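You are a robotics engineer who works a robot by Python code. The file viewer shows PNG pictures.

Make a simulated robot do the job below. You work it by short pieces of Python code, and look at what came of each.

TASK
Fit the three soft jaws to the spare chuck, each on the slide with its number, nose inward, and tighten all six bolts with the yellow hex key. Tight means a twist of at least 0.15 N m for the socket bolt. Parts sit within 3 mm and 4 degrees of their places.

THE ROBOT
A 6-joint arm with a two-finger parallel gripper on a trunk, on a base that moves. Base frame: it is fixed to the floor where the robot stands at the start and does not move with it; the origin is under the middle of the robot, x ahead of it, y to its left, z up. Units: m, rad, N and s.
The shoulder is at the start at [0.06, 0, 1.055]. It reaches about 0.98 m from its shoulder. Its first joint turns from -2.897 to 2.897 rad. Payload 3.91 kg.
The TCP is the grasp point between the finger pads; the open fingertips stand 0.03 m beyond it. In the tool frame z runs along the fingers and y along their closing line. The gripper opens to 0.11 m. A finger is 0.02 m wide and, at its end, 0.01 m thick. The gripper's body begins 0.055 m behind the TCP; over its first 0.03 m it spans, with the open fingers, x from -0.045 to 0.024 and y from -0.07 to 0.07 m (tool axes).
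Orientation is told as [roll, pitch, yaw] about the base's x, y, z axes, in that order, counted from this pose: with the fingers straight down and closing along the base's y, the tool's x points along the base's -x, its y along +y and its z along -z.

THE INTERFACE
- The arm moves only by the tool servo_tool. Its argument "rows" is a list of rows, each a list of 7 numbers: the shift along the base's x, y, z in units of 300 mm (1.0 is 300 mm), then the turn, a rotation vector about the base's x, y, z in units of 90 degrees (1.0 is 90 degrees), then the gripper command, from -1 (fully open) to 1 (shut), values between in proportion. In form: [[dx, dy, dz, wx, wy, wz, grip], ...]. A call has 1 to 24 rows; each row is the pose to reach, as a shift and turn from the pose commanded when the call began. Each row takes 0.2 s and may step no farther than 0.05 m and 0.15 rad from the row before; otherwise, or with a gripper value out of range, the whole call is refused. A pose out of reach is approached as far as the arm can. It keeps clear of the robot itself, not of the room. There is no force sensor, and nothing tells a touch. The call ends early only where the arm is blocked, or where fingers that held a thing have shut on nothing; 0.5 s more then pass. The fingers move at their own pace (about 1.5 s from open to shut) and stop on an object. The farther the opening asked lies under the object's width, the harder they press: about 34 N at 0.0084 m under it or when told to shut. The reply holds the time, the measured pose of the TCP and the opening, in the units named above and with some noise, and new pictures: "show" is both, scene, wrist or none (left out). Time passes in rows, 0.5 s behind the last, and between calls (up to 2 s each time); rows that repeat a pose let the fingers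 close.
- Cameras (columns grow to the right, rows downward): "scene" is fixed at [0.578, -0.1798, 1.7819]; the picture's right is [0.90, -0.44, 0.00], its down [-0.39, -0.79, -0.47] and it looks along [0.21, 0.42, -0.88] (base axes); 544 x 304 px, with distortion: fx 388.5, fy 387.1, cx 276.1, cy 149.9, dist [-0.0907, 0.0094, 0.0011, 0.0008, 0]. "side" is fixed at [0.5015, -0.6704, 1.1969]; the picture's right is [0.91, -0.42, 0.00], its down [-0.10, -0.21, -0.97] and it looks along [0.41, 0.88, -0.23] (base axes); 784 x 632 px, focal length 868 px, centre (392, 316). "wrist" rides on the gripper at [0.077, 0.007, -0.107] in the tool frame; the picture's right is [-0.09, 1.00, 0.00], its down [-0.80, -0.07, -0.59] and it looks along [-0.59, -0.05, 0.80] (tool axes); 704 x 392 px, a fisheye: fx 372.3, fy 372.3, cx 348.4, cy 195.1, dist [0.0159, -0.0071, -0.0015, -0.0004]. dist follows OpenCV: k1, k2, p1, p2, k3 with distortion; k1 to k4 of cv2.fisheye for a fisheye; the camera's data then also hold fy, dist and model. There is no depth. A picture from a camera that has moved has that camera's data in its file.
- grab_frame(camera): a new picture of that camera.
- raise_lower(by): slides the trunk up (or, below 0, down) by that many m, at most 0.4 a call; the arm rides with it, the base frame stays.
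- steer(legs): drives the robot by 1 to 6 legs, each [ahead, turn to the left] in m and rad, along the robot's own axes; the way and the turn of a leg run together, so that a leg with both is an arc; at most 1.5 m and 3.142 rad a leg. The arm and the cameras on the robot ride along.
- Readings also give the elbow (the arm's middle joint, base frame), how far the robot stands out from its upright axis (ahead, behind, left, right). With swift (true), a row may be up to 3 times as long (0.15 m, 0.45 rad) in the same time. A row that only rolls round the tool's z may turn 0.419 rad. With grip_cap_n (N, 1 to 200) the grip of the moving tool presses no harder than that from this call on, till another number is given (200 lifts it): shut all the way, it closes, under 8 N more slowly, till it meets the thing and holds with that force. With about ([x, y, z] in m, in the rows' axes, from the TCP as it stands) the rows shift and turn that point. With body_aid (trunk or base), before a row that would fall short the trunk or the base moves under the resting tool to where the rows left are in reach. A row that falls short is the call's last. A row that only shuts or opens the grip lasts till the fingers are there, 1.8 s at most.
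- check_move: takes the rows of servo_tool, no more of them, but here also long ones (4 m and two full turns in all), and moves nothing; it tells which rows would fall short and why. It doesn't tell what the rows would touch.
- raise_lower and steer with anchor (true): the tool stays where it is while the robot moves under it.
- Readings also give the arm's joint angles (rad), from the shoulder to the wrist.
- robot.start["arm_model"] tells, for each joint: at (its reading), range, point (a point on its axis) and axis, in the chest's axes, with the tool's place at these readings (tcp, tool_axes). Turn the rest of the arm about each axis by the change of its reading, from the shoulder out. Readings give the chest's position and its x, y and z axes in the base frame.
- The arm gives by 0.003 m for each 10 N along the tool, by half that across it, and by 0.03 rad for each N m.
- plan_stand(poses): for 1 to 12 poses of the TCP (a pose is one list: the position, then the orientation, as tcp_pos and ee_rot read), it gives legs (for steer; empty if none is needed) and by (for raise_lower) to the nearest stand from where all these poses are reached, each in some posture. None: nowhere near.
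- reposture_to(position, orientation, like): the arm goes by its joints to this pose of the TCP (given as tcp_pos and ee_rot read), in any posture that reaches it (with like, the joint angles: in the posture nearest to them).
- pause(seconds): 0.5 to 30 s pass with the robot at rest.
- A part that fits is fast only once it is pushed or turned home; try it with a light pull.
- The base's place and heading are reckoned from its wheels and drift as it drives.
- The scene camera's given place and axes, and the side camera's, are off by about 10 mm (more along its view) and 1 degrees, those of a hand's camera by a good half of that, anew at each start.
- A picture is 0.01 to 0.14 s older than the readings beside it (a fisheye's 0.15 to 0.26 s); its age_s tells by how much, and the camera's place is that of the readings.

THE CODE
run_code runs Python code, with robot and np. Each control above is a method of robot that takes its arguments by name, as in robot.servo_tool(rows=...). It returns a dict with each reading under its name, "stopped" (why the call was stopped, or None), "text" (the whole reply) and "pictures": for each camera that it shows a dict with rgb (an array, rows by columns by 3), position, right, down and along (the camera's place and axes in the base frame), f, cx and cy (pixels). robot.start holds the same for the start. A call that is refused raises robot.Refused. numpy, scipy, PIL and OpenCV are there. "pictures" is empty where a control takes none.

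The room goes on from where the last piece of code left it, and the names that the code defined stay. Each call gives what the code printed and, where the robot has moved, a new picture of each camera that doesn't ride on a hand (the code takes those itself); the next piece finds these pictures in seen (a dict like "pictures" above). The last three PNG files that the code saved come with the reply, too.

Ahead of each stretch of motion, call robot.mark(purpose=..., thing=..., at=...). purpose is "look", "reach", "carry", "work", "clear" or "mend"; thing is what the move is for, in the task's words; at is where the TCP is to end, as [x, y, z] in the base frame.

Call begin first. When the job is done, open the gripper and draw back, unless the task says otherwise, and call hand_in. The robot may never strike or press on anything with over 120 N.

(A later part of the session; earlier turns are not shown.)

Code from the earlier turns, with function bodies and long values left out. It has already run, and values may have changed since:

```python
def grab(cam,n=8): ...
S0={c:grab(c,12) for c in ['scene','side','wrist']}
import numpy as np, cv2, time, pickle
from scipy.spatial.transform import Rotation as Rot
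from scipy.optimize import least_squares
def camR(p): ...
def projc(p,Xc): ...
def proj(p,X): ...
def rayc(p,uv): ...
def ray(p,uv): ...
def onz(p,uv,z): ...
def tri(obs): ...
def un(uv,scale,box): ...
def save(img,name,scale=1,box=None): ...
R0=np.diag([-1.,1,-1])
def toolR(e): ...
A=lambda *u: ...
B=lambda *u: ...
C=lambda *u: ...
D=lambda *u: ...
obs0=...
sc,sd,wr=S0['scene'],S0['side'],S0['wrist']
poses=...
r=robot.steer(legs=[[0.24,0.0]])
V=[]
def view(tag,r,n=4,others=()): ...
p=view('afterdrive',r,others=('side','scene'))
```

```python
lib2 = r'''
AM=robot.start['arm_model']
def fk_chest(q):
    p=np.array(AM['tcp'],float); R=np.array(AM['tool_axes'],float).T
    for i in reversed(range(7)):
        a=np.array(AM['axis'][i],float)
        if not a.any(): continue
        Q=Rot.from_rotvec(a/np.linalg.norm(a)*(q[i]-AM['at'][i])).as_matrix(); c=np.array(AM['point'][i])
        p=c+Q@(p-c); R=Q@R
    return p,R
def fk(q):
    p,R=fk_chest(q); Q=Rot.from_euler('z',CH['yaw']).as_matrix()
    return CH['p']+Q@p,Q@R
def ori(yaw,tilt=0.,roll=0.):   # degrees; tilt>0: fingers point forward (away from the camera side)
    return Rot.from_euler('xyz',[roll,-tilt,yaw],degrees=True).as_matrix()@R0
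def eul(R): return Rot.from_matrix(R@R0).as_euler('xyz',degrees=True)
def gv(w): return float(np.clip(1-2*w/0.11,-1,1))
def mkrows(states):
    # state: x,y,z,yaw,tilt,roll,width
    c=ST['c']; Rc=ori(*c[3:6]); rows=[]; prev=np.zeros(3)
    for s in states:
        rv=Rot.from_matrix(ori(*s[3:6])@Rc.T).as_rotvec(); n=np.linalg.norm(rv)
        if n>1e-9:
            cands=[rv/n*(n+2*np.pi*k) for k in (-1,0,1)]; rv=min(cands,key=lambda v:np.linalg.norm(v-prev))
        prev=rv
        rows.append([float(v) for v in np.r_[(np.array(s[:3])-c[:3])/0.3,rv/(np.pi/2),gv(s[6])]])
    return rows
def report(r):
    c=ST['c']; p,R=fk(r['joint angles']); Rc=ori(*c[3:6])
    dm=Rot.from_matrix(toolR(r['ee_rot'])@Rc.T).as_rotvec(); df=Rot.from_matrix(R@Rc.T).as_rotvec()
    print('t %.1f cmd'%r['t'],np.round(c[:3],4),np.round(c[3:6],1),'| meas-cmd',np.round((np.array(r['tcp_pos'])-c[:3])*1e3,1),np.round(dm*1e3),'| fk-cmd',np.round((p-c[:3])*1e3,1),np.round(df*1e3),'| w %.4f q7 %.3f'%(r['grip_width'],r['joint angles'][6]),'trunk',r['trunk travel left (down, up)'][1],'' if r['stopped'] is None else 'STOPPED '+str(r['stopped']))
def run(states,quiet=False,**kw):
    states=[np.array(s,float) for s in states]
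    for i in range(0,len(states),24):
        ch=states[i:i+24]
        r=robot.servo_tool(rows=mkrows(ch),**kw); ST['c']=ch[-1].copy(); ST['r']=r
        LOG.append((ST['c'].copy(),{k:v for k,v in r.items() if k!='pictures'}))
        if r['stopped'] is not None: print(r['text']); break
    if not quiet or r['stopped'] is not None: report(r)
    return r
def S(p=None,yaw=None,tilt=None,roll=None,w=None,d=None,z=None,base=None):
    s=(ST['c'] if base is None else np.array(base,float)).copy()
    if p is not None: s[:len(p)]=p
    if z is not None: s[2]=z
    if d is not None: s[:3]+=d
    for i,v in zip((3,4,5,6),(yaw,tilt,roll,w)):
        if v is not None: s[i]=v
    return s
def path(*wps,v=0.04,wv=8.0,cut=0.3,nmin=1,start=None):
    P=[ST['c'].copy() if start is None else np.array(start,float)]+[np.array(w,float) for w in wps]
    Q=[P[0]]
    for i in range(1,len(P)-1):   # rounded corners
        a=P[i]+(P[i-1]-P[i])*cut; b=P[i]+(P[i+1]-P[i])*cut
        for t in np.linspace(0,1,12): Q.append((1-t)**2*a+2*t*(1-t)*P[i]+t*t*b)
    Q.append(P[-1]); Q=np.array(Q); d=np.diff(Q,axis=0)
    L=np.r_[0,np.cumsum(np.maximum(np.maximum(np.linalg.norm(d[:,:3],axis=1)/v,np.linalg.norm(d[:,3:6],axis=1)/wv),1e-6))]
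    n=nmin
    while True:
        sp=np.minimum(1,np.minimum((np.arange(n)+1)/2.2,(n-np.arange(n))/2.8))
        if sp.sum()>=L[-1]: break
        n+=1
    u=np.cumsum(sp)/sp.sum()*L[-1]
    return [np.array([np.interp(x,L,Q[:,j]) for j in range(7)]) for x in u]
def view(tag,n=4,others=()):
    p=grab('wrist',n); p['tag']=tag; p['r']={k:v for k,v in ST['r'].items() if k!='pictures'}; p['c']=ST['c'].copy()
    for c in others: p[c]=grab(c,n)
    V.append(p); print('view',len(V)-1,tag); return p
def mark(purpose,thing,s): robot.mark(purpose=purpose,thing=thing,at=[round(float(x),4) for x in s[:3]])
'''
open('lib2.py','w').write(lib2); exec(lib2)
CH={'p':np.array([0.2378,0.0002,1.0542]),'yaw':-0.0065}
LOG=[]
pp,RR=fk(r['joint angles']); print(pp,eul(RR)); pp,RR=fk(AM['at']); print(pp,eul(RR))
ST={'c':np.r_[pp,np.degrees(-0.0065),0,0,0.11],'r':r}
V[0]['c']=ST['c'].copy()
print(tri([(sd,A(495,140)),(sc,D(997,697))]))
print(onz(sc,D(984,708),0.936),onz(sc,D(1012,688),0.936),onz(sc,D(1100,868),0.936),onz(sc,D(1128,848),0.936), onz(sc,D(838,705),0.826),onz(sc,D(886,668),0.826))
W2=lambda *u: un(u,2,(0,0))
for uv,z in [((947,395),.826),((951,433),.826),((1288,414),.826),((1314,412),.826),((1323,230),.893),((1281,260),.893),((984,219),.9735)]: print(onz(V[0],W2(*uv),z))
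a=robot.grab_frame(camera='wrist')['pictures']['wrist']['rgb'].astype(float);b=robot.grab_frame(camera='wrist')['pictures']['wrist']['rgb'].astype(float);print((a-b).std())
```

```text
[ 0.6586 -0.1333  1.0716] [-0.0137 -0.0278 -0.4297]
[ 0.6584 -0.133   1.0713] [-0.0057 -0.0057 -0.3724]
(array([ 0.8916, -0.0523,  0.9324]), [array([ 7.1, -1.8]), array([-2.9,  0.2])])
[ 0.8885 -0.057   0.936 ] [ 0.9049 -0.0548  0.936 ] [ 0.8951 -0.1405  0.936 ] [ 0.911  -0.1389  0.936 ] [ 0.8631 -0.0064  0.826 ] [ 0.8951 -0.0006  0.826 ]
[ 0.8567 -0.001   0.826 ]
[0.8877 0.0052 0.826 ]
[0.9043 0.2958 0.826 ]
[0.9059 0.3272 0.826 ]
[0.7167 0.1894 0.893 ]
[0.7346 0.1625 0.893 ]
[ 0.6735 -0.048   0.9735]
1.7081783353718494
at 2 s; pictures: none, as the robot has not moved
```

```python
def at_tips(tip,yaw,tilt,back=0.,w=None):
    R=ori(yaw,tilt); return S(p=np.array(tip)-R[:,2]*(0.03+back),yaw=yaw,tilt=tilt,roll=0,w=w)
tipB=np.array([0.873,0.001,0.815])
g=at_tips(tipB,11,20,0.13,0.11)
mark('reach','soft jaw 2 (blue)',at_tips(tipB,11,20))
r=run(path(S(p=[0.77,-0.05,1.06],yaw=7,tilt=12),g,cut=0.5))
p=view('blue far',others=('side',))
save(p['rgb'],'w.png',2)
```

```text
t 4.3 cmd [ 0.8193 -0.0094  0.9654] [11. 20.  0.] | meas-cmd [3.  1.3 0.9] [-2.  5. -1.] | fk-cmd [2.9 0.4 0.5] [-1.  5.  0.] | w 0.1099 q7 -0.422 trunk 0.13 
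view 1 blue far
at 4 s; pictures: scene, side, w.png
```

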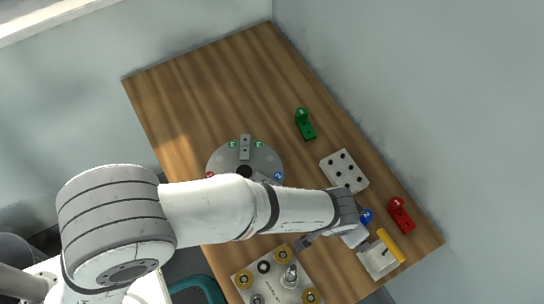

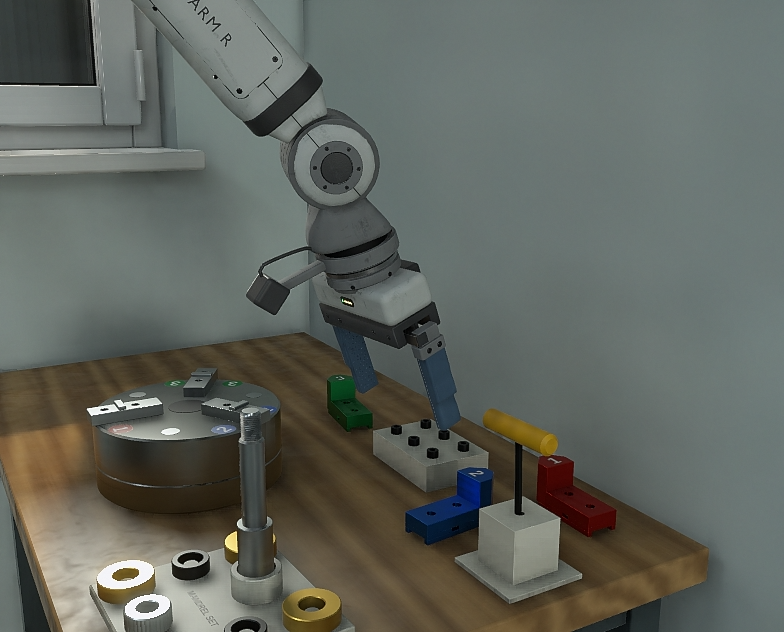

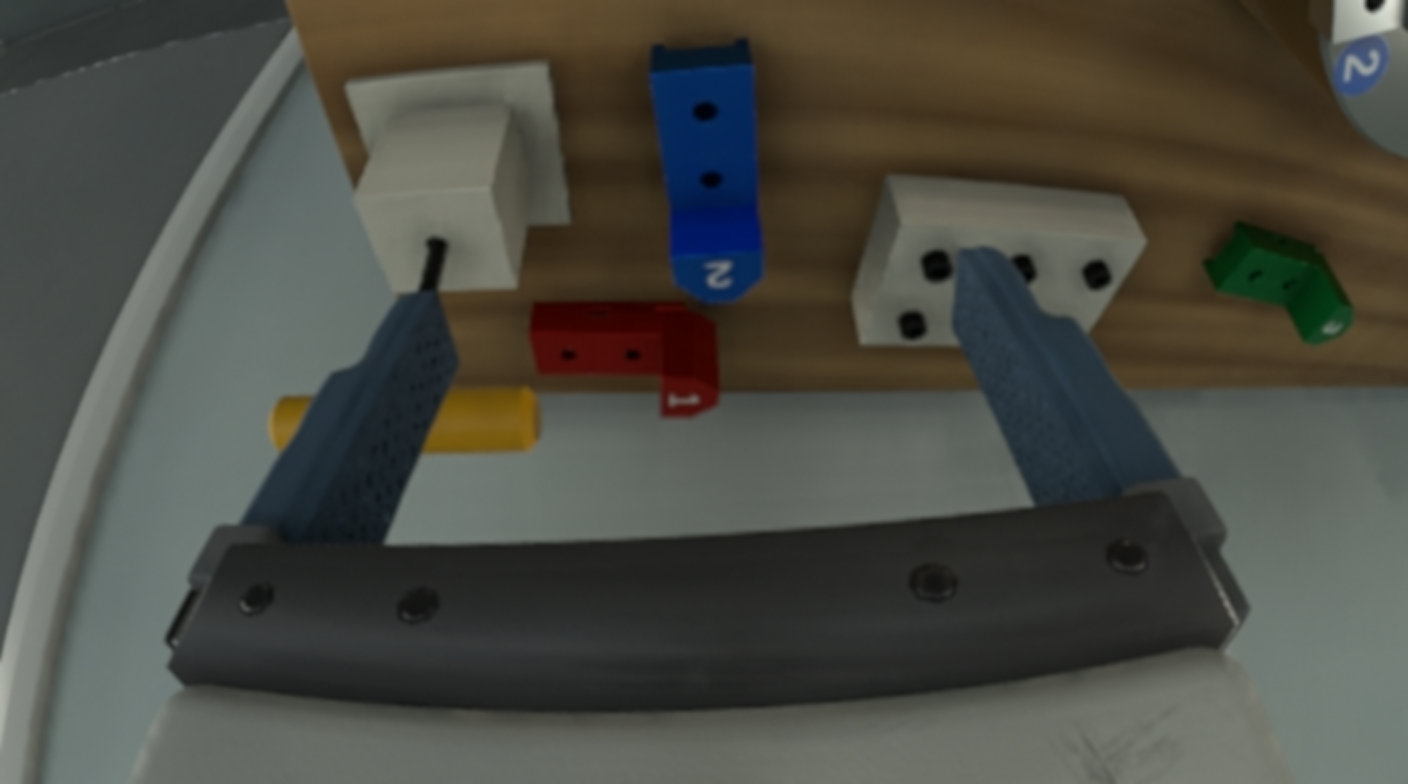

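```python
q=grab('wrist',4); print((q['rgb']-V[1]['rgb']).std(), q['position']-V[1]['position'],q['age_s'])
g1=cv2.cvtColor(q['rgb'],cv2.COLOR_RGB2GRAY)[0:200,240:470]; g2=cv2.cvtColor(V[1]['rgb'],cv2.COLOR_RGB2GRAY)[0:200,240:470]
print(cv2.phaseCorrelate(g1,g2)); print(r['text']); print(robot.grab_frame(camera='wrist')['taken'])
def gam(img,g=0.7,k=1.0): return 255*np.clip(k*img/255,0,1)**g
def crop(img,box,scale):
    return cv2.resize(np.asarray(img[box[1]:box[3],box[0]:box[2]],np.float32),None,fx=scale,fy=scale,interpolation=cv2.INTER_CUBIC)
save(np.hstack([crop(gam(S0['wrist']['rgb'],.8,1.4),(155,115,245,215),7),crop(gam(V[0]['rgb'],.8,1.4),(465,115,555,215),7)]),'a.png')
save(gam(V[1]['rgb'],.7,1.5),'b.png',5,(160,10,400,230))
save(gam(V[0]['side']['rgb'],.8,1.3),'c.png',5,(190,200,330,385))
```

```text
0.6256545 [0. 0. 0.] 0.188
((-0.006472364454523927, -0.006973394233639851), 1.0247804775238036)
t: 4.3
tcp_pos: [0.8223, -0.0081, 0.9663]
ee_rot: [-0.001, -0.344, 0.191]
grip_width: 0.1099
joint angles: [0.042, 0.382, 0.0, 2.037, 0.211, 0.396, -0.422]
elbow: [0.4825, -0.0061, 1.412]
joints allow a turn about the tool's z of: [3.316, -2.618]
trunk travel left (down, up): [-0.48, 0.13]
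robot x, y, heading: [0.2369, 0.0026, -0.01]
stands out: [0.616, 0.26, 0.263, 0.263]
chest position: [0.2372, -0.0001, 1.0548]
chest axes: [[1.0, -0.0065, 0.0], [0.0065, 1.0, 0.0], [0.0, 0.0, 1.0]]
at 4 s; pictures: a.png, b.png, c.png
```

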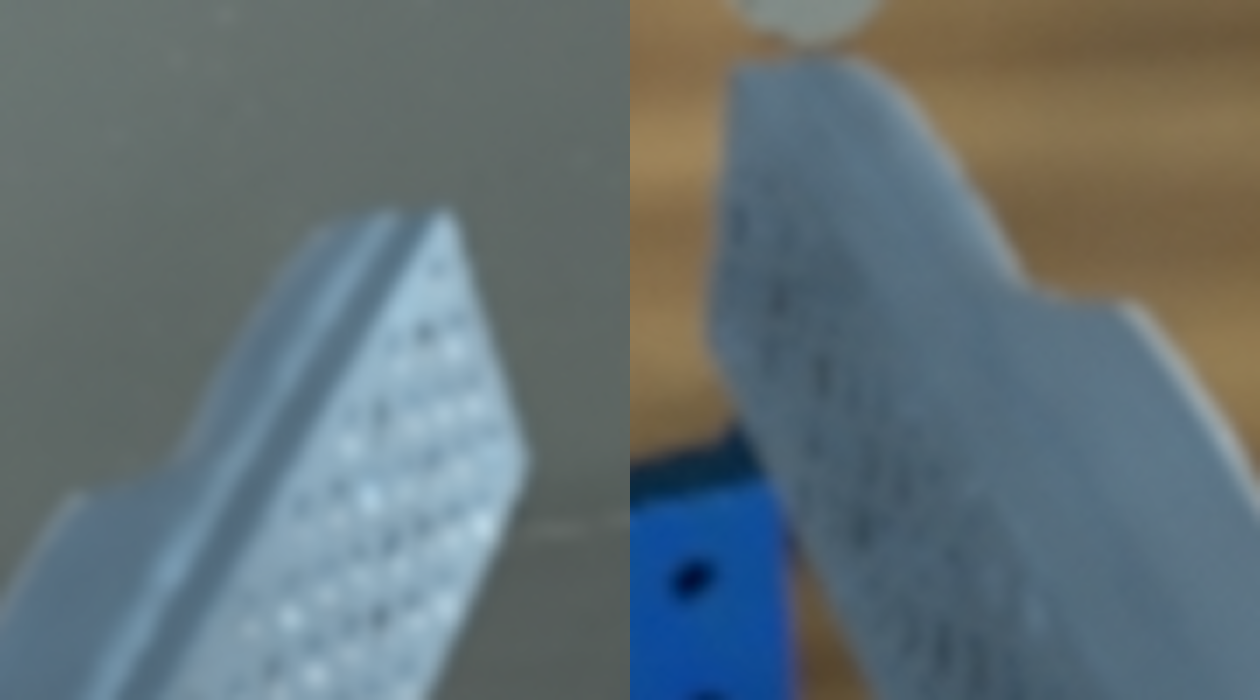

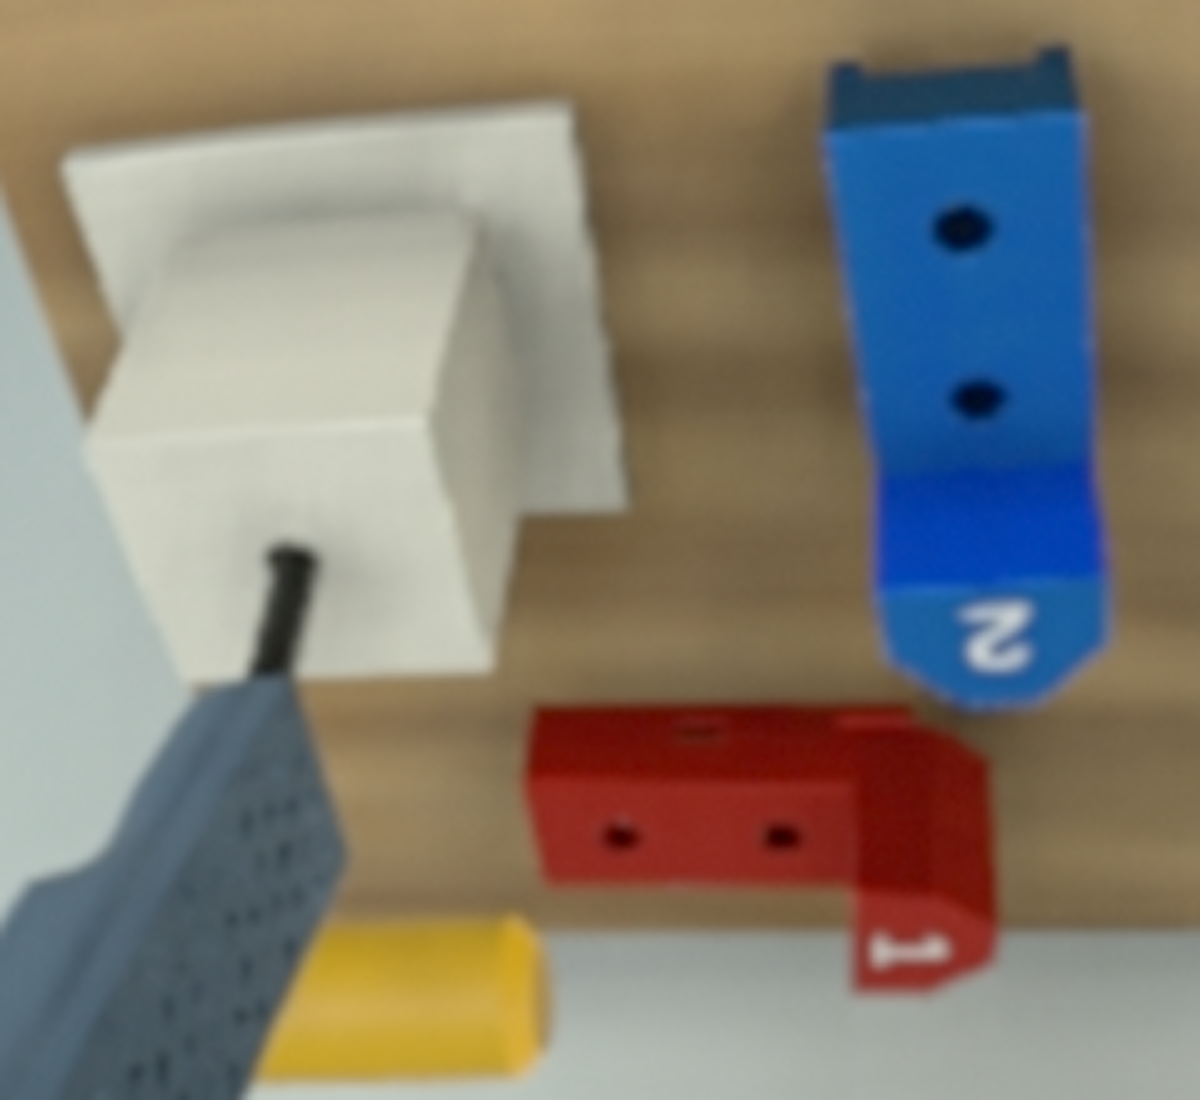

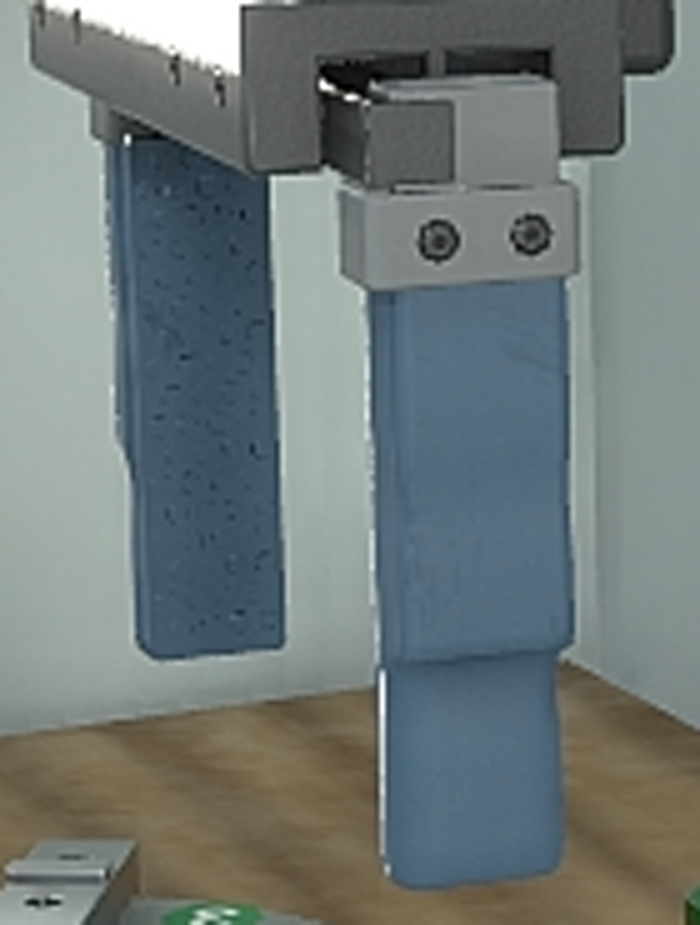

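```python
lib3 = r'''
def rv(v): return cv2.Rodrigues(np.asarray(v,float))[0]
def Rz(a): c,s=np.cos(a),np.sin(a); return np.array([[c,-s,0],[s,c,0],[0,0,1.]])
def addp(n,v,s): PAR[n]=np.array(v,float).ravel(); PRI[n]=(PAR[n].copy(),np.ones(PAR[n].size)*s)
def toolpose(i,P=None):
    P=P or PAR; v=V[i]
    if 'fk' not in v: v['fk']=fk(v['r']['joint angles'])
    p,R=v['fk']; d=P.get('v%d'%i)
    if d is not None: p=p+d[:3]; R=rv(d[3:])@R
    return p,R
def campose(cam,P=None):
    P=P or PAR
    if cam in ('side','scene'):
        d=P[cam]; return S0[cam]['position']+d[:3], rv(d[3:])@CR[cam]
    d=P['mount']; pm=MP+d[:3]; Rm=rv(d[3:])@MR
    if cam=='tool': return pm,Rm
    p,R=toolpose(cam,P); return p+R@pm,R@Rm
def cam(c):
    q=dict(S0[c if c in ('side','scene') else 'wrist']); p,R=campose(c)
    q['position']=p; q['right'],q['down'],q['along']=R.T
    if not isinstance(c,str): q['rgb']=V[c]['rgb']
    return q
def pr(c,X,P=None):
    p,R=campose(c,P); return projc(S0[c if c in ('side','scene') else 'wrist'],(np.atleast_2d(X)-p)@R)
class Rec(dict):
    def __init__(s,d): super().__init__(d); s.used=set()
    def __getitem__(s,k): s.used.add(k); return dict.__getitem__(s,k)
    def get(s,k,d=None):
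        if k in s: s.used.add(k)
        return dict.get(s,k,d)
def solve(terms,free=None,it=8,verbose=True,c=2.0):
    terms=list(terms); deps=[]
    for f in terms:
        Rr=Rec(PAR); f(Rr); deps.append(Rr.used)
    allu=set().union(*deps); names=[n for n in PAR if n in allu and (free is None or n in free)]
    off={};N=0
    for n in names: off[n]=N; N+=PAR[n].size
    for k in range(it):
        H=np.zeros((N,N)); g=np.zeros(N); cost=0; m=0
        for f,dp in zip(terms,deps):
            r0=np.ravel(f(PAR)); w=1/(1+(r0/c)**2) if k>0 else 1/np.sqrt(1+(r0/c)**2); idx=[];J=[]
            cost+=(w*r0**2).sum(); m+=r0.size
            for n in dp:
                if n not in off: continue
                for j in range(PAR[n].size):
                    o=PAR[n][j]; PAR[n][j]=o+1e-6; J.append((np.ravel(f(PAR))-r0)/1e-6); PAR[n][j]=o; idx.append(off[n]+j)
            if not idx: continue
            J=np.array(J); H[np.ix_(idx,idx)]+=(J*w)@J.T; g[idx]+=(J*w)@r0
        for n in names:
            s=slice(off[n],off[n]+PAR[n].size); H[s,s]+=np.diag(1/PRI[n][1]**2); g[s]+=(PAR[n]-PRI[n][0])/PRI[n][1]**2
        dx=-np.linalg.solve(H,g)
        for n in names: PAR[n]+=dx[off[n]:off[n]+PAR[n].size]
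        if np.abs(dx).max()<3e-6: break
    Cv=np.sqrt(np.diag(np.linalg.inv(H)))
    for n in names: SD[n]=Cv[off[n]:off[n]+PAR[n].size]
    if verbose: print('chi2/n %.2f n %d it %d'%(cost/m,m,k))
def show(*ns):
    for n in ns: print(n,np.round(PAR[n]*1e3,2),'+-',np.round(SD.get(n,np.zeros(1))*1e3,2))
def blob(img,uv,rad,sign=1,ch=None):
    I=img.mean(2) if ch is None else img[...,ch]; uv=np.array(uv,float)
    for k in range(4):
        g=np.arange(-rad-1.5,rad+1.51,0.25,dtype=np.float32); X,Y=np.meshgrid(g,g); rr=np.hypot(X,Y)
        Z=sign*cv2.remap(I.astype(np.float32),X+np.float32(uv[0]),Y+np.float32(uv[1]),cv2.INTER_CUBIC)
        bg=np.median(Z[(rr>rad)&(rr<rad+1.5)]); mn=Z[rr<rad].min()
        w=np.clip((bg-Z)/(bg-mn)-0.25,0,0.4)*(rr<rad); uv=uv+[(w*X).sum()/w.sum(),(w*Y).sum()/w.sum()]
    return uv
def gam(img,g=0.7,k=1.0): return 255*np.clip(k*img/255,0,1)**g
def crop(img,box,scale):
    return cv2.resize(np.asarray(img[box[1]:box[3],box[0]:box[2]],np.float32),None,fx=scale,fy=scale,interpolation=cv2.INTER_CUBIC)
'''
open('lib3.py','w').write(lib3); exec(lib3)
PAR={};PRI={};SD={};TERMS={}
CR={c:camR(S0[c]) for c in ('side','scene')}
for v in V:
    Rt=toolR(v['r']['ee_rot']); print(Rt.T@(v['position']-v['r']['tcp_pos']),(Rt.T@camR(v)).T.ravel())
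    pf,Rf=fk(v['r']['joint angles']); print(' fk',Rf.T@(v['position']-pf),(Rf.T@camR(v)).T.ravel())
MP=np.array([0.0773,0.0062,-0.107]); MR=camR({'right':[-0.089,0.996,0],'down':[-0.8015,-0.0716,-0.5937],'along':[-0.5913,-0.0528,0.8047]})
addp('mount',np.zeros(6),[.006]*3+[.012]*3)
for c in ('side','scene'): addp(c,np.zeros(6),[.015]*3+[.02]*3)
VS=[.0003]*3+[.0007]*3
for i in range(2): addp('v%d'%i,np.zeros(6),VS)
def pobs(c,name,uv,s=0.4):
    uv=np.array(uv,float); TERMS[('p',c,name)]=lambda P:(pr(c,P[name],P)[0]-uv)/s
for k,(a,b) in obs0.items():
    if k in('hend',): continue
    X,e=tri([(sd,a),(sc,b)]); addp(k,X,1.0)
    s=0.4
    if k[:2] in('b_','r_','g_','s1','s2','s3'):
        b2=blob(sc['rgb'],b,2.5); b=b2; s=0.25
    pobs('side',k,a,s); pobs('scene',k,b,s if k[0]!='B' else 0.6)
E=lambda *u: un(u,5,(160,10))
for k,a,b in [('st0',A(447,596),D(942,803)),('st1',A(625,709),D(1003,903)),('st3',A(668,531),None),('s2o',None,blob(sc['rgb'],D(473,482),2.5))]:
    addp(k,onz(sd,a,0.867) if a is not None else onz(sc,b,0.893),1.0)
    if a is not None: pobs('side',k,a)
    if b is not None: pobs('scene',k,b,0.6)
for k,uv,rad in [('b_o',E(963,229),8),('b_i',E(978,398),7),('r_o',E(620,836),5),('r_i',E(782,836),5),('g_o',W2(1256,274),4),('g_i',W2(1290,284),4)]: pobs(1,k,blob(V[1]['rgb'],uv,rad),0.3)
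for k,uv in [('pl0',E(572,106)),('pl1',E(62,163)),('st0',E(427,417)),('st1',E(84,440)),('st3',E(494,669)),('bnum',E(998,636)),('rnum',E(908,950)),('k3',W2(900,226)),('k0',W2(1146,241)),('k2',W2(860,344))]: pobs(1,k,uv,0.6)
for k,uv,rad in [('b_o',W2(947,395),5),('b_i',W2(951,433),5),('g_o',W2(1288,414),3.5),('g_i',W2(1314,412),3.5),('s2i',W2(1323,230),5),('s2o',W2(1281,260),5)]: pobs(0,k,blob(V[0]['rgb'],uv,rad),0.3)
for k,uv in [('pl0',W2(856,380)),('pl1',W2(730,396)),('bnum',W2(963,487)),('gnum',W2(1350,432)),('d23',W2(1348,289)),('mand',W2(984,219)),('k0',W2(1207,413)),('st3',W2(851,513))]: pobs(0,k,uv,0.7)
addp('fing',[0.01,0.055,0.03],[.0005,.0002,.0005])
FT=np.array([un((447,203),7,(155,115)),un((531,462),7,(155,115)),un((731-630,64),7,(465,115)),un((705-630,335),7,(465,115))])
SG=np.array([[1,-1,1],[-1,-1,1],[1,1,1],[-1,1,1]])
TERMS['fing']=lambda P:(pr('tool',SG*P['fing'],P)-FT)/0.4
FS=np.array([un((148,661),5,(190,200)),un((287,647),5,(190,200))])
def _f(P):
    p,R=toolpose(0,P); return (pr('side',p+(SG[2:]*P['fing'])@R.T,P)-FS)/0.8
TERMS['fingside']=_f
solve(TERMS.values(),it=15); show('mount','side','scene','v0','v1','fing','b_o','b_i','r_o','r_i','tab','s2i')
for k,f in TERMS.items():
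    e=np.ravel(f(PAR))
    if np.abs(e).max()>2: print(k,e.round(1))
d=PAR['b_i']-PAR['b_o']; print(np.degrees(np.arctan2(d[1],d[0])),np.linalg.norm(d))
print(tri([(cam('side'),A(492,140)),(cam('scene'),D(997,697)),(cam(1),E(535,997))]))
```

```text
[ 0.0787  0.0045 -0.1064] [-0.0889  0.996  -0.0021 -0.8016 -0.0728 -0.5934 -0.5912 -0.0511  0.8049]
 fk [ 0.0778  0.0049 -0.106 ] [-0.0884  0.9961 -0.0003 -0.802  -0.0714 -0.5931 -0.5908 -0.0522  0.8051]
[ 0.0787  0.0051 -0.1059] [-0.088   0.9961 -0.0018 -0.8004 -0.0717 -0.5952 -0.593  -0.0509  0.8036]
 fk [ 0.0783  0.0063 -0.1062] [-0.0889  0.996   0.     -0.8002 -0.0714 -0.5955 -0.5932 -0.0529  0.8033]
chi2/n 0.21 n 208 it 9
mount [ 0.87  1.39  1.76  5.39 -6.87  1.13] +- [0.45 0.41 0.78 2.24 3.04 1.49]
side [ 2.49  0.19  0.46 -2.47 -2.78 -4.41] +- [1.56 2.71 1.94 2.58 2.69 1.97]
scene [ -6.39   1.94 -14.74   4.45 -11.56  11.18] +- [4.53 5.35 3.87 5.61 5.39 2.23]
v0 [ 0.02  0.05  0.02 -0.04 -0.03  0.27] +- [0.29 0.29 0.3  0.68 0.68 0.62]
v1 [-0.02 -0.05 -0.01  0.08  0.04 -0.25] +- [0.29 0.29 0.3  0.68 0.69 0.65]
fing [ 9.68 55.13 29.94] +- [0.1  0.19 0.49]
b_o [864.3    1.86 820.85] +- [1.   0.51 1.21]
b_i [895.74   7.75 820.84] +- [1.12 0.55 1.24]
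r_o [1012.13  -49.49  820.76] +- [1.56 0.7  1.34]
r_i [1010.29  -17.48  820.36] +- [1.57 0.7  1.35]
tab [1085.99 -132.61  799.33] +- [2.26 1.3  1.83]
s2i [718.89 190.21 891.36] +- [0.75 1.3  1.23]
('p', 'scene', 'st1') [ 1.1 -3.4]
('p', 1, 'k3') [ 0. -2.]
('p', 0, 'mand') [-17.    0.3]
10.612155505509131 0.03198068493681004
(array([ 0.8959, -0.0466,  0.9287]), [array([ 1.3, -0.4]), array([-0.5,  0.3]), array([1. , 0.3])])
at 4 s; pictures: none, as the robot has not moved
```

```python
for k in [('p','scene','st1'),('p','scene','mand')]: TERMS.pop(k)
solve(TERMS.values(),it=15); show('mount','b_o','b_i','mand')
tipB=np.array([0.876,0.004,0.810])
r=run(path(at_tips(tipB-[0.003,0.0005,0.0005],10.6,20,0.05,0.064),v=0.03))
p=view('blue near',others=('side',))
save(gam(p['rgb'],.7,1.4),'w.png',2,(0,0,704,290))
```

```text
chi2/n 0.17 n 204 it 5
mount [ 0.85  1.42  1.85  5.56 -7.06  1.23] +- [0.45 0.41 0.79 2.24 3.04 1.5 ]
b_o [864.5    1.86 820.62] +- [1.   0.51 1.22]
b_i [895.97   7.75 820.61] +- [1.12 0.55 1.25]
mand [678.17 -44.4  967.38] +- [0.52 0.69 0.88]
t 5.8 cmd [ 0.8461 -0.0015  0.8847] [10.6 20.   0. ] | meas-cmd [ 0.4 -1.   0.1] [-4.  1. -2.] | fk-cmd [-0.3 -2.2 -0.4] [-4.  2. -2.] | w 0.0640 q7 -0.496 trunk 0.13 
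view 2 blue near
at 6 s; pictures: scene, side, w.png
```

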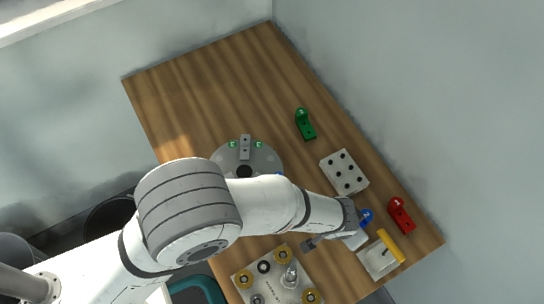

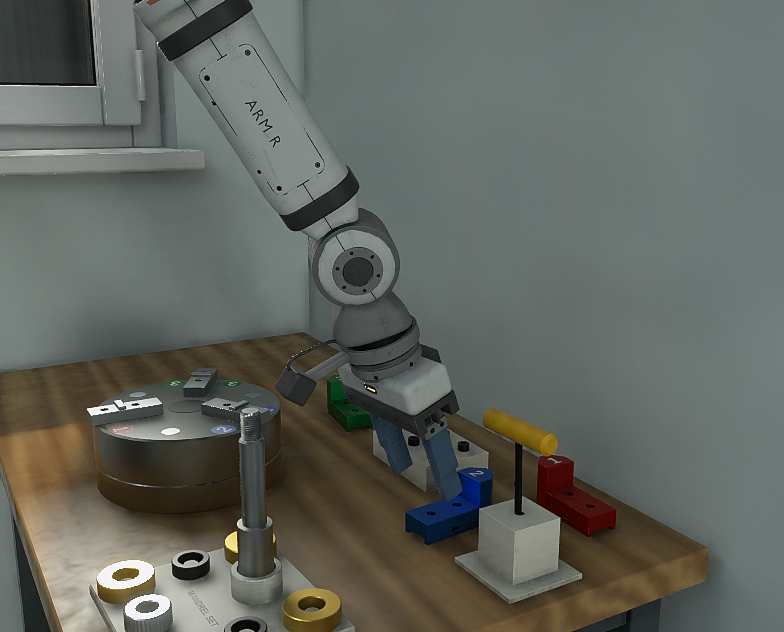

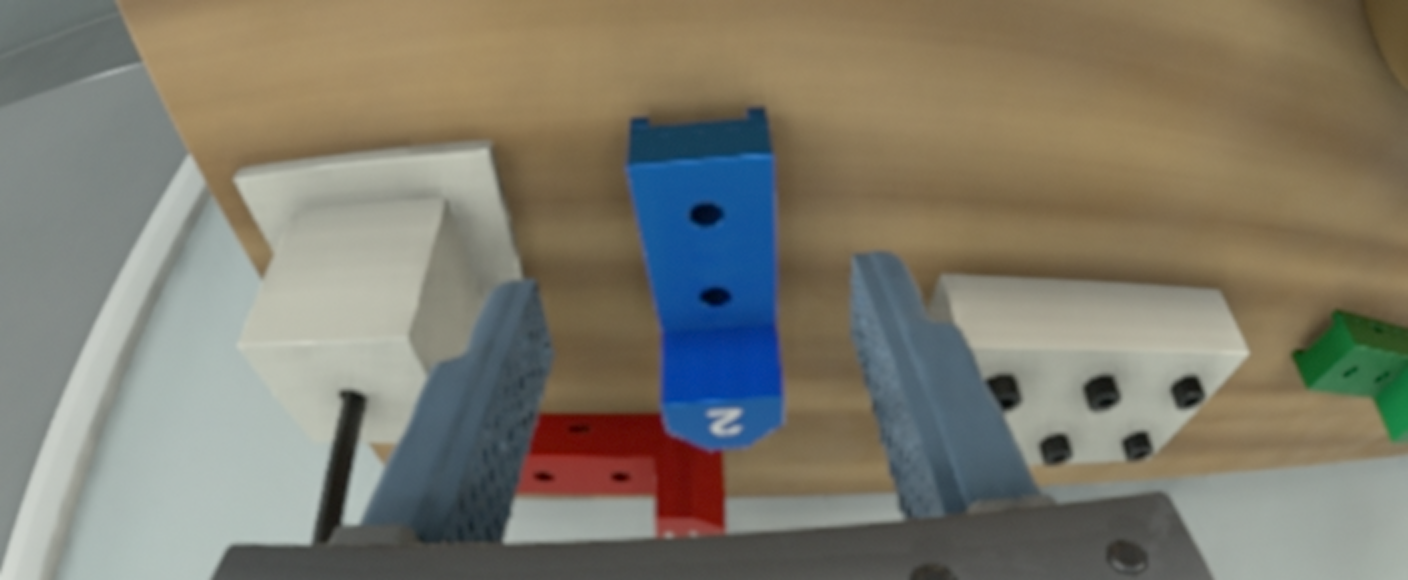

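```python
lib4 = r'''
def seg(a,b,n=8,m=0.12):
    t=np.linspace(m,1-m,n)[:,None]; a=np.array(a,float); b=np.array(b,float); return a+(b-a)*t
def circ(c,r,n=16,a0=0,a1=None):
    a=np.linspace(0,2*np.pi,n,endpoint=False) if a1 is None else np.linspace(a0,a1,n)
    return np.array(c,float)+np.c_[r*np.cos(a),r*np.sin(a),0*a]
def jaw_edges(P):
    hw,xr,xs,hn,hb,hc,cw,xt,xn,tw,hp,hr=P['jaw']; Eo={}
    for s,n in((1,'L'),(-1,'R')):
        Eo['top'+n]=lambda s=s:seg([xr,s*hw,0],[xs,s*hw,0],14,.07); Eo['bot'+n]=lambda s=s:seg([xr,s*hw,-hb],[xs,s*hw,-hb],12,.07)
        Eo['rv'+n]=lambda s=s:seg([xr,s*hw,0],[xr,s*hw,-hb],4,.25); Eo['sv'+n]=lambda s=s:seg([xs,s*hw,0],[xs,s*hw,hn],6,.2)
        Eo['nt'+n]=lambda s=s:seg([xs,s*hw,hn],[xt,s*hw,hn],3,.25); Eo['tp'+n]=lambda s=s:seg([xt,s*hw,hn],[xn,s*tw,hn],4,.25)
        Eo['foot'+n]=lambda s=s:seg([xr,s*hw,-hb],[xr,s*cw,-hb],2,.4); Eo['cv'+n]=lambda s=s:seg([xr,s*cw,-hb],[xr,s*cw,-hc],2,.4)
        Eo['nv'+n]=lambda s=s:seg([xt,s*hw,-hc],[xt,s*hw,hn],8,.15)
    Eo['rear']=lambda:seg([xr,-hw,0],[xr,hw,0]); Eo['step']=lambda:seg([xs,-hw,0],[xs,hw,0]); Eo['ntop']=lambda:seg([xs,-hw,hn],[xs,hw,hn])
    Eo['tip']=lambda:seg([xn,-tw,hn],[xn,tw,hn],4,.25); Eo['ch']=lambda:seg([xr,-cw,-hc],[xr,cw,-hc],6,.15)
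    Eo['ho']=lambda:circ([-hp,0,0],hr); Eo['hi']=lambda:circ([hp,0,0],hr)
    return Eo
def pose4(v,X): return X@Rz(v[3]).T+v[:3]
def fingermask(w,grow=3):
    M=np.zeros((392,704),np.uint8)
    for s in(1,-1):
        for z0,z1,t in((0.004,0.0305,0.0105),(-0.05,0.005,0.016)):
            X=np.array([[x,s*(w/2+y),z] for x in(-.0105,.0105) for y in(0,t) for z in np.linspace(z0,z1,5)])
            cv2.fillConvexPoly(M,cv2.convexHull(np.round(pr('tool',X)).astype(np.int32)),1)
    cv2.fillPoly(M,[np.array([[60,391],[85,310],[112,272],[250,271],[400,264],[585,244],[625,300],[660,391]])],1)
    return cv2.dilate(M,np.ones((2*grow+1,2*grow+1),np.uint8))>0
def findedge(img,uv,nrm,rng,ch=None,pol=0):
    t=np.arange(-rng-1,rng+1.01,0.125,dtype=np.float32); tg=np.c_[-nrm[:,1],nrm[:,0]]; Z=0
    for o in(-1,0,1):
        X=(uv[:,0,None]+nrm[:,0,None]*t+tg[:,0,None]*o*.7).astype(np.float32); Y=(uv[:,1,None]+nrm[:,1,None]*t+tg[:,1,None]*o*.7).astype(np.float32)
        Z=Z+cv2.remap(img.astype(np.float32),X,Y,cv2.INTER_LINEAR)/3
    G=Z[:,8:]-Z[:,:-8]; tt=t[4:-4]
    if ch is None: G=np.sqrt((G**2).mean(2))
    else:
        G=G@np.array(ch,float); G=np.abs(G) if pol==0 else np.maximum(G*pol,0)
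    out=[];st=[]
    for g in G:
        k=np.argmax(g*(1-0.25*np.abs(tt)/rng)); a=b=k
        while a>0 and g[a-1]>0.65*g[k]: a-=1
        while b<len(g)-1 and g[b+1]>0.65*g[k]: b+=1
        w=g[a:b+1]-0.65*g[k]+1e-9; out.append((w*tt[a:b+1]).sum()/w.sum()); st.append(g[k] if a>0 and b<len(g)-1 else 0)
    return np.array(out),np.array(st)
EM={}
def eobs(key,c,img,fn,rng=3,mask=None,s=0.4,thr=2.5,ch=None,pol=0):
    # fn(P) -> list of polylines (world, or tool frame for c=='tool')
    L=fn(PAR); U=[pr(c,x) for x in L]; T=np.vstack([np.gradient(u,axis=0) for u in U]); U=np.vstack(U)
    T/=np.linalg.norm(T,axis=1)[:,None]; Nn=np.c_[T[:,1],-T[:,0]]
    d,st=findedge(img,U,Nn,rng,ch,pol); H,W=img.shape[:2]
    ok=(st>thr)&(U[:,0]>3)&(U[:,0]<W-4)&(U[:,1]>3)&(U[:,1]<H-4)
    if mask is not None: ok&=~mask[np.clip(U[:,1].round().astype(int),0,H-1),np.clip(U[:,0].round().astype(int),0,W-1)]
    M=(U+Nn*d[:,None])[ok]; Nn=Nn[ok]; EM[key]=(c,img,fn,M,np.concatenate([[i]*len(x) for i,x in enumerate(L)])[ok])
    if ok.sum()==0: TERMS.pop(key,None); return 0
    TERMS[key]=lambda P:((pr(c,np.vstack(fn(P))[ok],P)-M)*Nn).sum(1)/s
    return ok.sum()
def overlay(keys,box,scale,g=.7,k=1.4,extra=None):
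    img=EM[keys[0]][1]; I=np.clip(crop(gam(img,g,k),box,scale),0,255).astype(np.uint8).copy()
    f=lambda u:np.round(((u-box[:2]+.5)*scale-.5)*16).astype(np.int32)
    for key in keys:
        c,img,fn,M,_=EM[key]
        for x in fn(PAR)+(extra or []): cv2.polylines(I,[f(pr(c,x))],False,(255,255,0),1,cv2.LINE_AA,4)
        for m in f(M): cv2.circle(I,tuple(int(a) for a in m),24,(255,0,255),-1,cv2.LINE_AA,4)
    return I
def jawfn(name,names):
    def fn(P):
        Eo=jaw_edges(P); return [pose4(P[name],Eo[n]()) for n in names.split()]
    return fn
def hcat(L):
    h=max(x.shape[0] for x in L); return np.hstack([np.pad(x,((0,h-x.shape[0]),(0,4),(0,0))) for x in L])
def rms(sel=None):
    print({k:round(float(np.sqrt(np.mean(np.ravel(f(PAR))**2))),2) for k,f in TERMS.items() if k[0]!='p' and (sel is None or sel(k))})
LUM=[.3,.59,.11]
'''
open('lib4.py','w').write(lib4); exec(lib4)
addp('v2',np.zeros(6),VS)
for k,uv,rad in [('b_o',W2(706,214),10),('b_i',W2(715,296),9),('r_o',W2(543,477),5.5),('r_i',W2(620,477),5.5),('g_o',W2(1351,372),4),('g_i',W2(1385,377),4)]: pobs(2,k,blob(V[2]['rgb'],uv,rad),0.3 if k[0]!='g' else .6)
for k,uv in [('pl0',W2(490,146)),('pl1',W2(234,178)),('st0',W2(409,342)),('st1',W2(239,346)),('bnum',W2(724,422)),('k0',W2(1250,354))]: pobs(2,k,uv,0.8)
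solve(TERMS.values(),it=15); show('mount','b_o','b_i','v1','v2')
addp('jaw',[.017,-.034,.030,.026,.021,.016,.0125,.044,.054,.007,.016,.0043],[.003]*10+[.0003,.001])
for n,a in(('JB','b'),('JR','r'),('JG','g')):
    d=PAR[a+'_i']-PAR[a+'_o']; addp(n,np.r_[(PAR[a+'_i']+PAR[a+'_o'])/2,np.arctan2(d[1],d[0])],1)
    TERMS['tie'+n]=lambda P,n=n,a=a:(pose4(P[n],np.array([[P['jaw'][10],0,0],[-P['jaw'][10],0,0]]))-np.array([P[a+'_i'],P[a+'_o']]))/0.0001
ALL='topL topR rvL rvR svL svR ntL ntR tpL tpR footL footR cvL cvR rear step ntop tip ch ho hi'
for rng in(4,2.5):
    for i in(1,2): eobs(('e',i,'JB'),i,V[i]['rgb'],jawfn('JB',ALL),rng,fingermask(V[i]['r']['grip_width']))
    eobs(('e','side','JB'),'side',sd['rgb'],jawfn('JB','topL topR rvL svL svR ntL ntR tpL rear ntop botR'),min(rng,3),s=.5)
    eobs(('e','side','JR'),'side',sd['rgb'],jawfn('JR','topL topR rvR svL svR rear ntop ntL ch'),min(rng,3),s=.5)
    eobs(('e',1,'JR'),1,V[1]['rgb'],jawfn('JR','topL topR botL rvL rear ntop ntR tpR tip'),min(rng,3),s=.5)
    solve(TERMS.values())
show('mount','jaw','JB','JR','v0','v1','v2'); rms()
save(hcat([overlay([('e',2,'JB')],(300,45,405,235),5),overlay([('e','side','JB'),('e','side','JR')],(400,445,625,550),4)]),'a.png')
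```

```text
chi2/n 0.21 n 228 it 6
mount [ 0.5   1.71  1.57  7.08 -4.22  1.85] +- [0.37 0.33 0.75 1.81 2.2  1.39]
b_o [864.32   1.59 819.56] +- [0.78 0.32 0.92]
b_i [895.87   7.5  819.42] +- [0.87 0.35 0.92]
v1 [-0.2  -0.13 -0.33 -0.08  0.43 -0.14] +- [0.24 0.22 0.24 0.62 0.66 0.61]
v2 [ 0.17  0.08  0.21  0.09 -0.34 -0.28] +- [0.27 0.25 0.27 0.66 0.67 0.63]
chi2/n 0.36 n 700 it 7
chi2/n 0.33 n 700 it 6
mount [ 0.3   1.95  0.35  8.01 -0.07  2.71] +- [0.31 0.28 0.68 1.41 1.64 1.36]
jaw [ 17.41 -33.98  30.18  25.8   19.76  14.96  12.48  45.18  55.3    8.47  15.93   3.96] +- [0.06 0.13 0.16 0.14 0.13 0.15 0.09 0.48 2.26 2.   0.07 0.04]
JB [879.62   4.37 819.33 183.5 ] +- [0.71 0.29 0.84 1.72]
JR [1010.5   -34.34  818.69 1630.38] +- [1.08 0.42 0.89 4.15]
v0 [ 0.29  0.06  0.22  0.3  -0.46  0.31] +- [0.28 0.28 0.28 0.67 0.65 0.61]
v1 [-0.28 -0.07 -0.22 -0.36  0.24 -0.26] +- [0.22 0.21 0.23 0.61 0.64 0.58]
v2 [-0.    0.01  0.01  0.07  0.2  -0.19] +- [0.24 0.23 0.25 0.64 0.65 0.6 ]
{'fing': 0.75, 'fingside': 0.68, 'tieJB': 0.18, 'tieJR': 0.52, 'tieJG': 0.18, ('e', 1, 'JB'): 0.76, ('e', 2, 'JB'): 0.84, ('e', 'side', 'JB'): 0.75, ('e', 'side', 'JR'): 0.81, ('e', 1, 'JR'): 0.59}
at 6 s; pictures: a.png
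```

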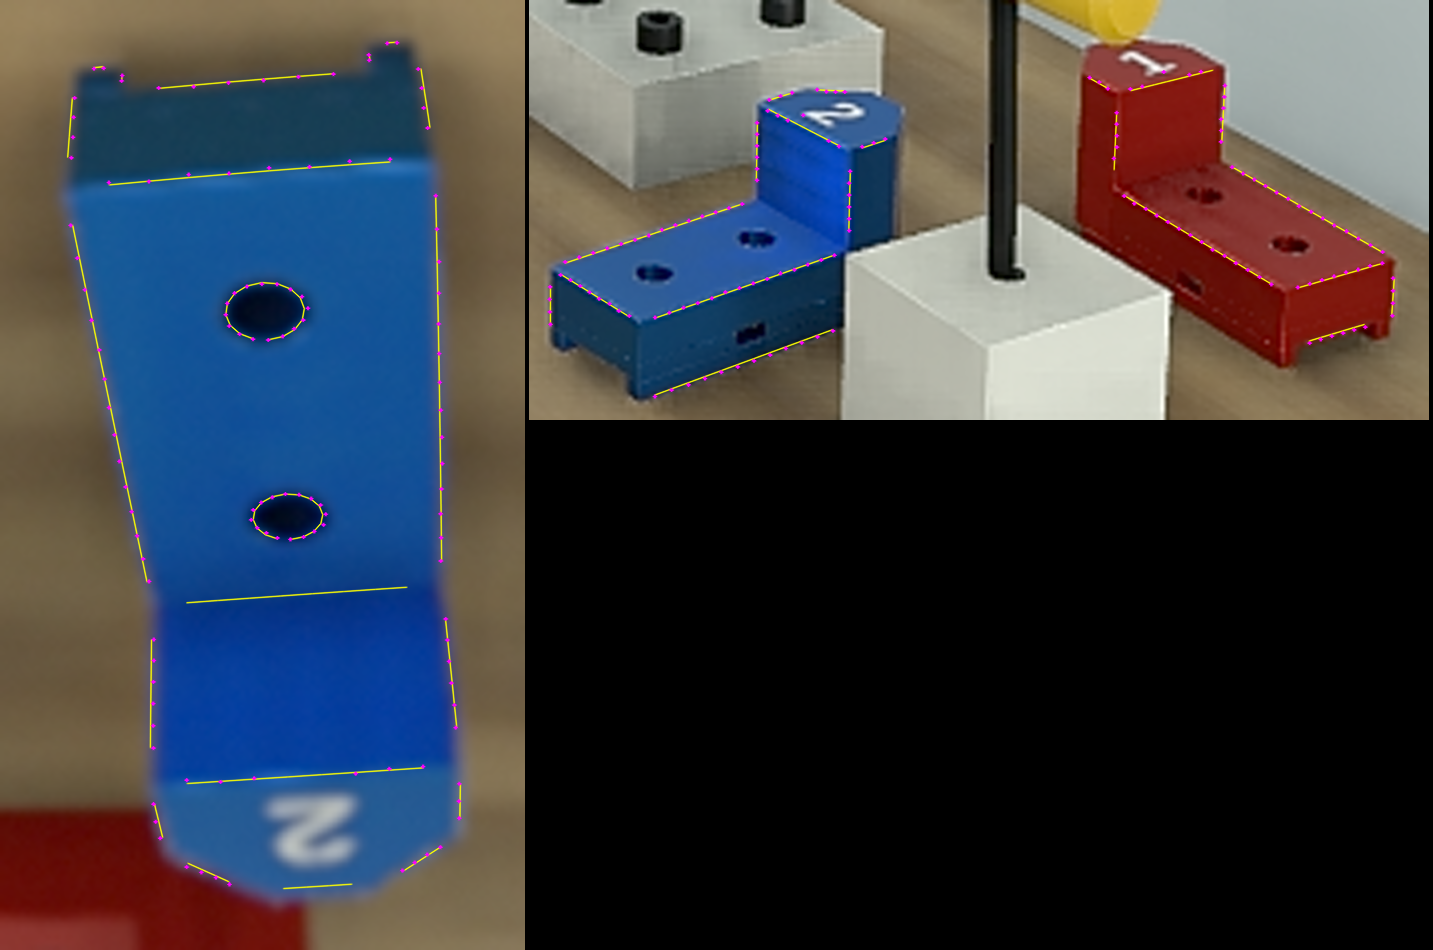

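```python
def ik(c,q0):
    idx=[0,1,3,4,5,6]; Rc=ori(*c[3:6])
    def f(x):
        q=np.zeros(7); q[idx]=x; p,R=fk(q); return np.r_[p-c[:3],0.3*Rot.from_matrix(R@Rc.T).as_rotvec()]
    q=np.zeros(7); q[idx]=least_squares(f,np.array(q0)[idx],xtol=1e-12,ftol=1e-12).x; return q
def jerr(k=-1):
    c,rr=LOG[k]; return np.round((np.array(rr['joint angles'])-ik(c,rr['joint angles']))*1e3,1)
tipB=pose4(PAR['JB'],np.array([-0.002,0,-0.011]))
r=run(path(at_tips(tipB+[0,0.0005,0],10.5,20,0,0.052),v=0.02))
for k in range(len(LOG)): print(LOG[k][1]['joint angles'],jerr(k))
p=view('blue at',others=('side',))
save(gam(p['rgb'],.7,1.4),'w.png',2,(150,40,550,290))
```

```text
t 7.1 cmd [0.8676 0.0026 0.8365] [10.5 20.   0. ] | meas-cmd [ 0.   1.  -0.8] [ 3. -0. -3.] | fk-cmd [ 0.5  0.5 -0.1] [ 5. -0. -3.] | w 0.0525 q7 -0.600 trunk 0.13 
[0.042, 0.382, 0.0, 2.037, 0.211, 0.396, -0.422] [ -1.6   5.8   0.  -13.1  -9.7  11.9  11.1]
[0.026, 0.576, 0.0, 2.0, 0.3, 0.236, -0.496] [  2.7   0.5   0.   -0.2 -17.8   0.4  15.8]
[0.014, 0.707, 0.0, 1.927, 0.419, 0.18, -0.6] [  0.5   1.    0.   -1.4  19.4   1.5 -14.8]
view 3 blue at
at 7 s; pictures: scene, side, w.png
```

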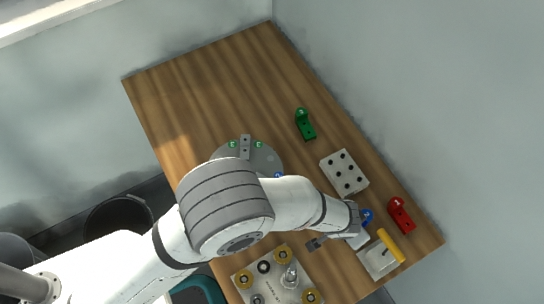

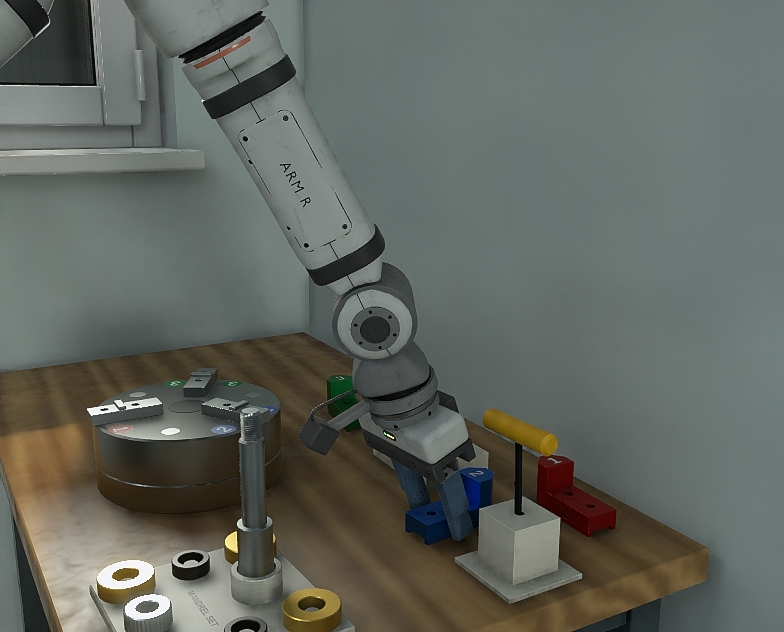

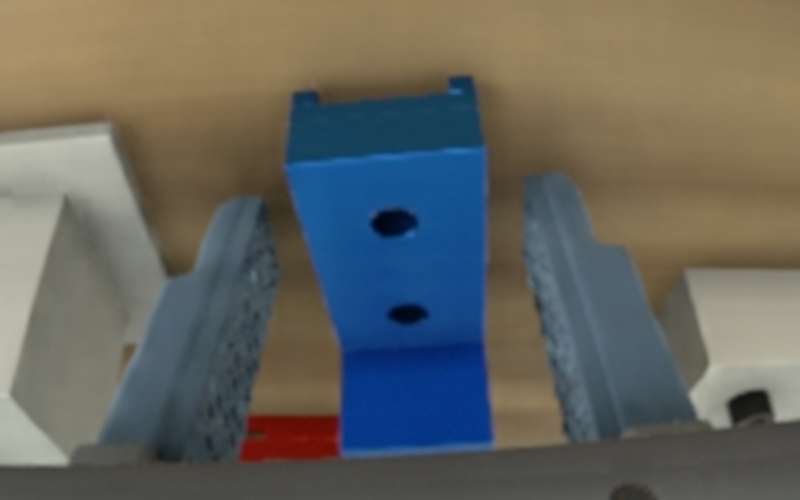

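```python
addp('v3',np.zeros(6),VS)
ALL2='topL topR rvL rvR svL svR footL footR cvL cvR rear step ntop ch ho hi'
for rng in(4,2.5):
    eobs(('e',3,'JB'),3,V[3]['rgb'],jawfn('JB',ALL2),rng,fingermask(0.0525)); solve(TERMS.values())
show('mount','JB','v2','v3')
pt,Rt=toolpose(3); print('jaw in tool',Rt.T@(PAR['JB'][:3]-pt))
r=run([S(w=0.0)])
print(r['text']); print(jerr())
p=view('blue closed',others=('side',))
save(gam(p['rgb'],.7,1.4),'w.png',2,(150,40,550,290))
```

```text
chi2/n 0.35 n 777 it 7
chi2/n 0.37 n 801 it 7
mount [ 0.67  1.73  0.78  6.99 -3.02  1.95] +- [0.29 0.25 0.66 1.22 1.28 1.31]
JB [881.25   5.05 818.23 184.43] +- [0.6  0.23 0.71 1.57]
v2 [ 0.56  0.48 -0.15  0.17  0.28 -0.15] +- [0.19 0.18 0.2  0.63 0.65 0.58]
v3 [-0.72 -0.68  0.13 -0.08 -0.11 -0.07] +- [0.22 0.2  0.23 0.68 0.67 0.63]
jaw in tool [-0.007  -0.      0.0221]
t 8.4 cmd [0.8676 0.0026 0.8365] [10.5 20.   0. ] | meas-cmd [-0.4  1.3 -0.9] [ 3.  4. -3.] | fk-cmd [-0.6  1.4 -0.7] [ 4.  2. -2.] | w 0.0345 q7 -0.593 trunk 0.13 
t: 8.4
tcp_pos: [0.8672, 0.0039, 0.8356]
ee_rot: [0.004, -0.346, 0.179]
grip_width: 0.0345
joint angles: [0.012, 0.707, 0.0, 1.929, 0.412, 0.18, -0.593]
elbow: [0.5851, -0.0067, 1.3335]
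joints allow a turn about the tool's z of: [3.665, -2.443]
trunk travel left (down, up): [-0.48, 0.13]
robot x, y, heading: [0.237, 0.0026, -0.01]
stands out: [0.655, 0.26, 0.263, 0.263]
chest position: [0.2375, -0.0, 1.0548]
chest axes: [[1.0, -0.0065, -0.0003], [0.0065, 1.0, 0.0], [0.0003, 0.0, 1.0]]
[-1.5  1.   0.   0.6 12.4  1.5 -7.8]
view 4 blue closed
at 8 s; pictures: scene, side, w.png
```

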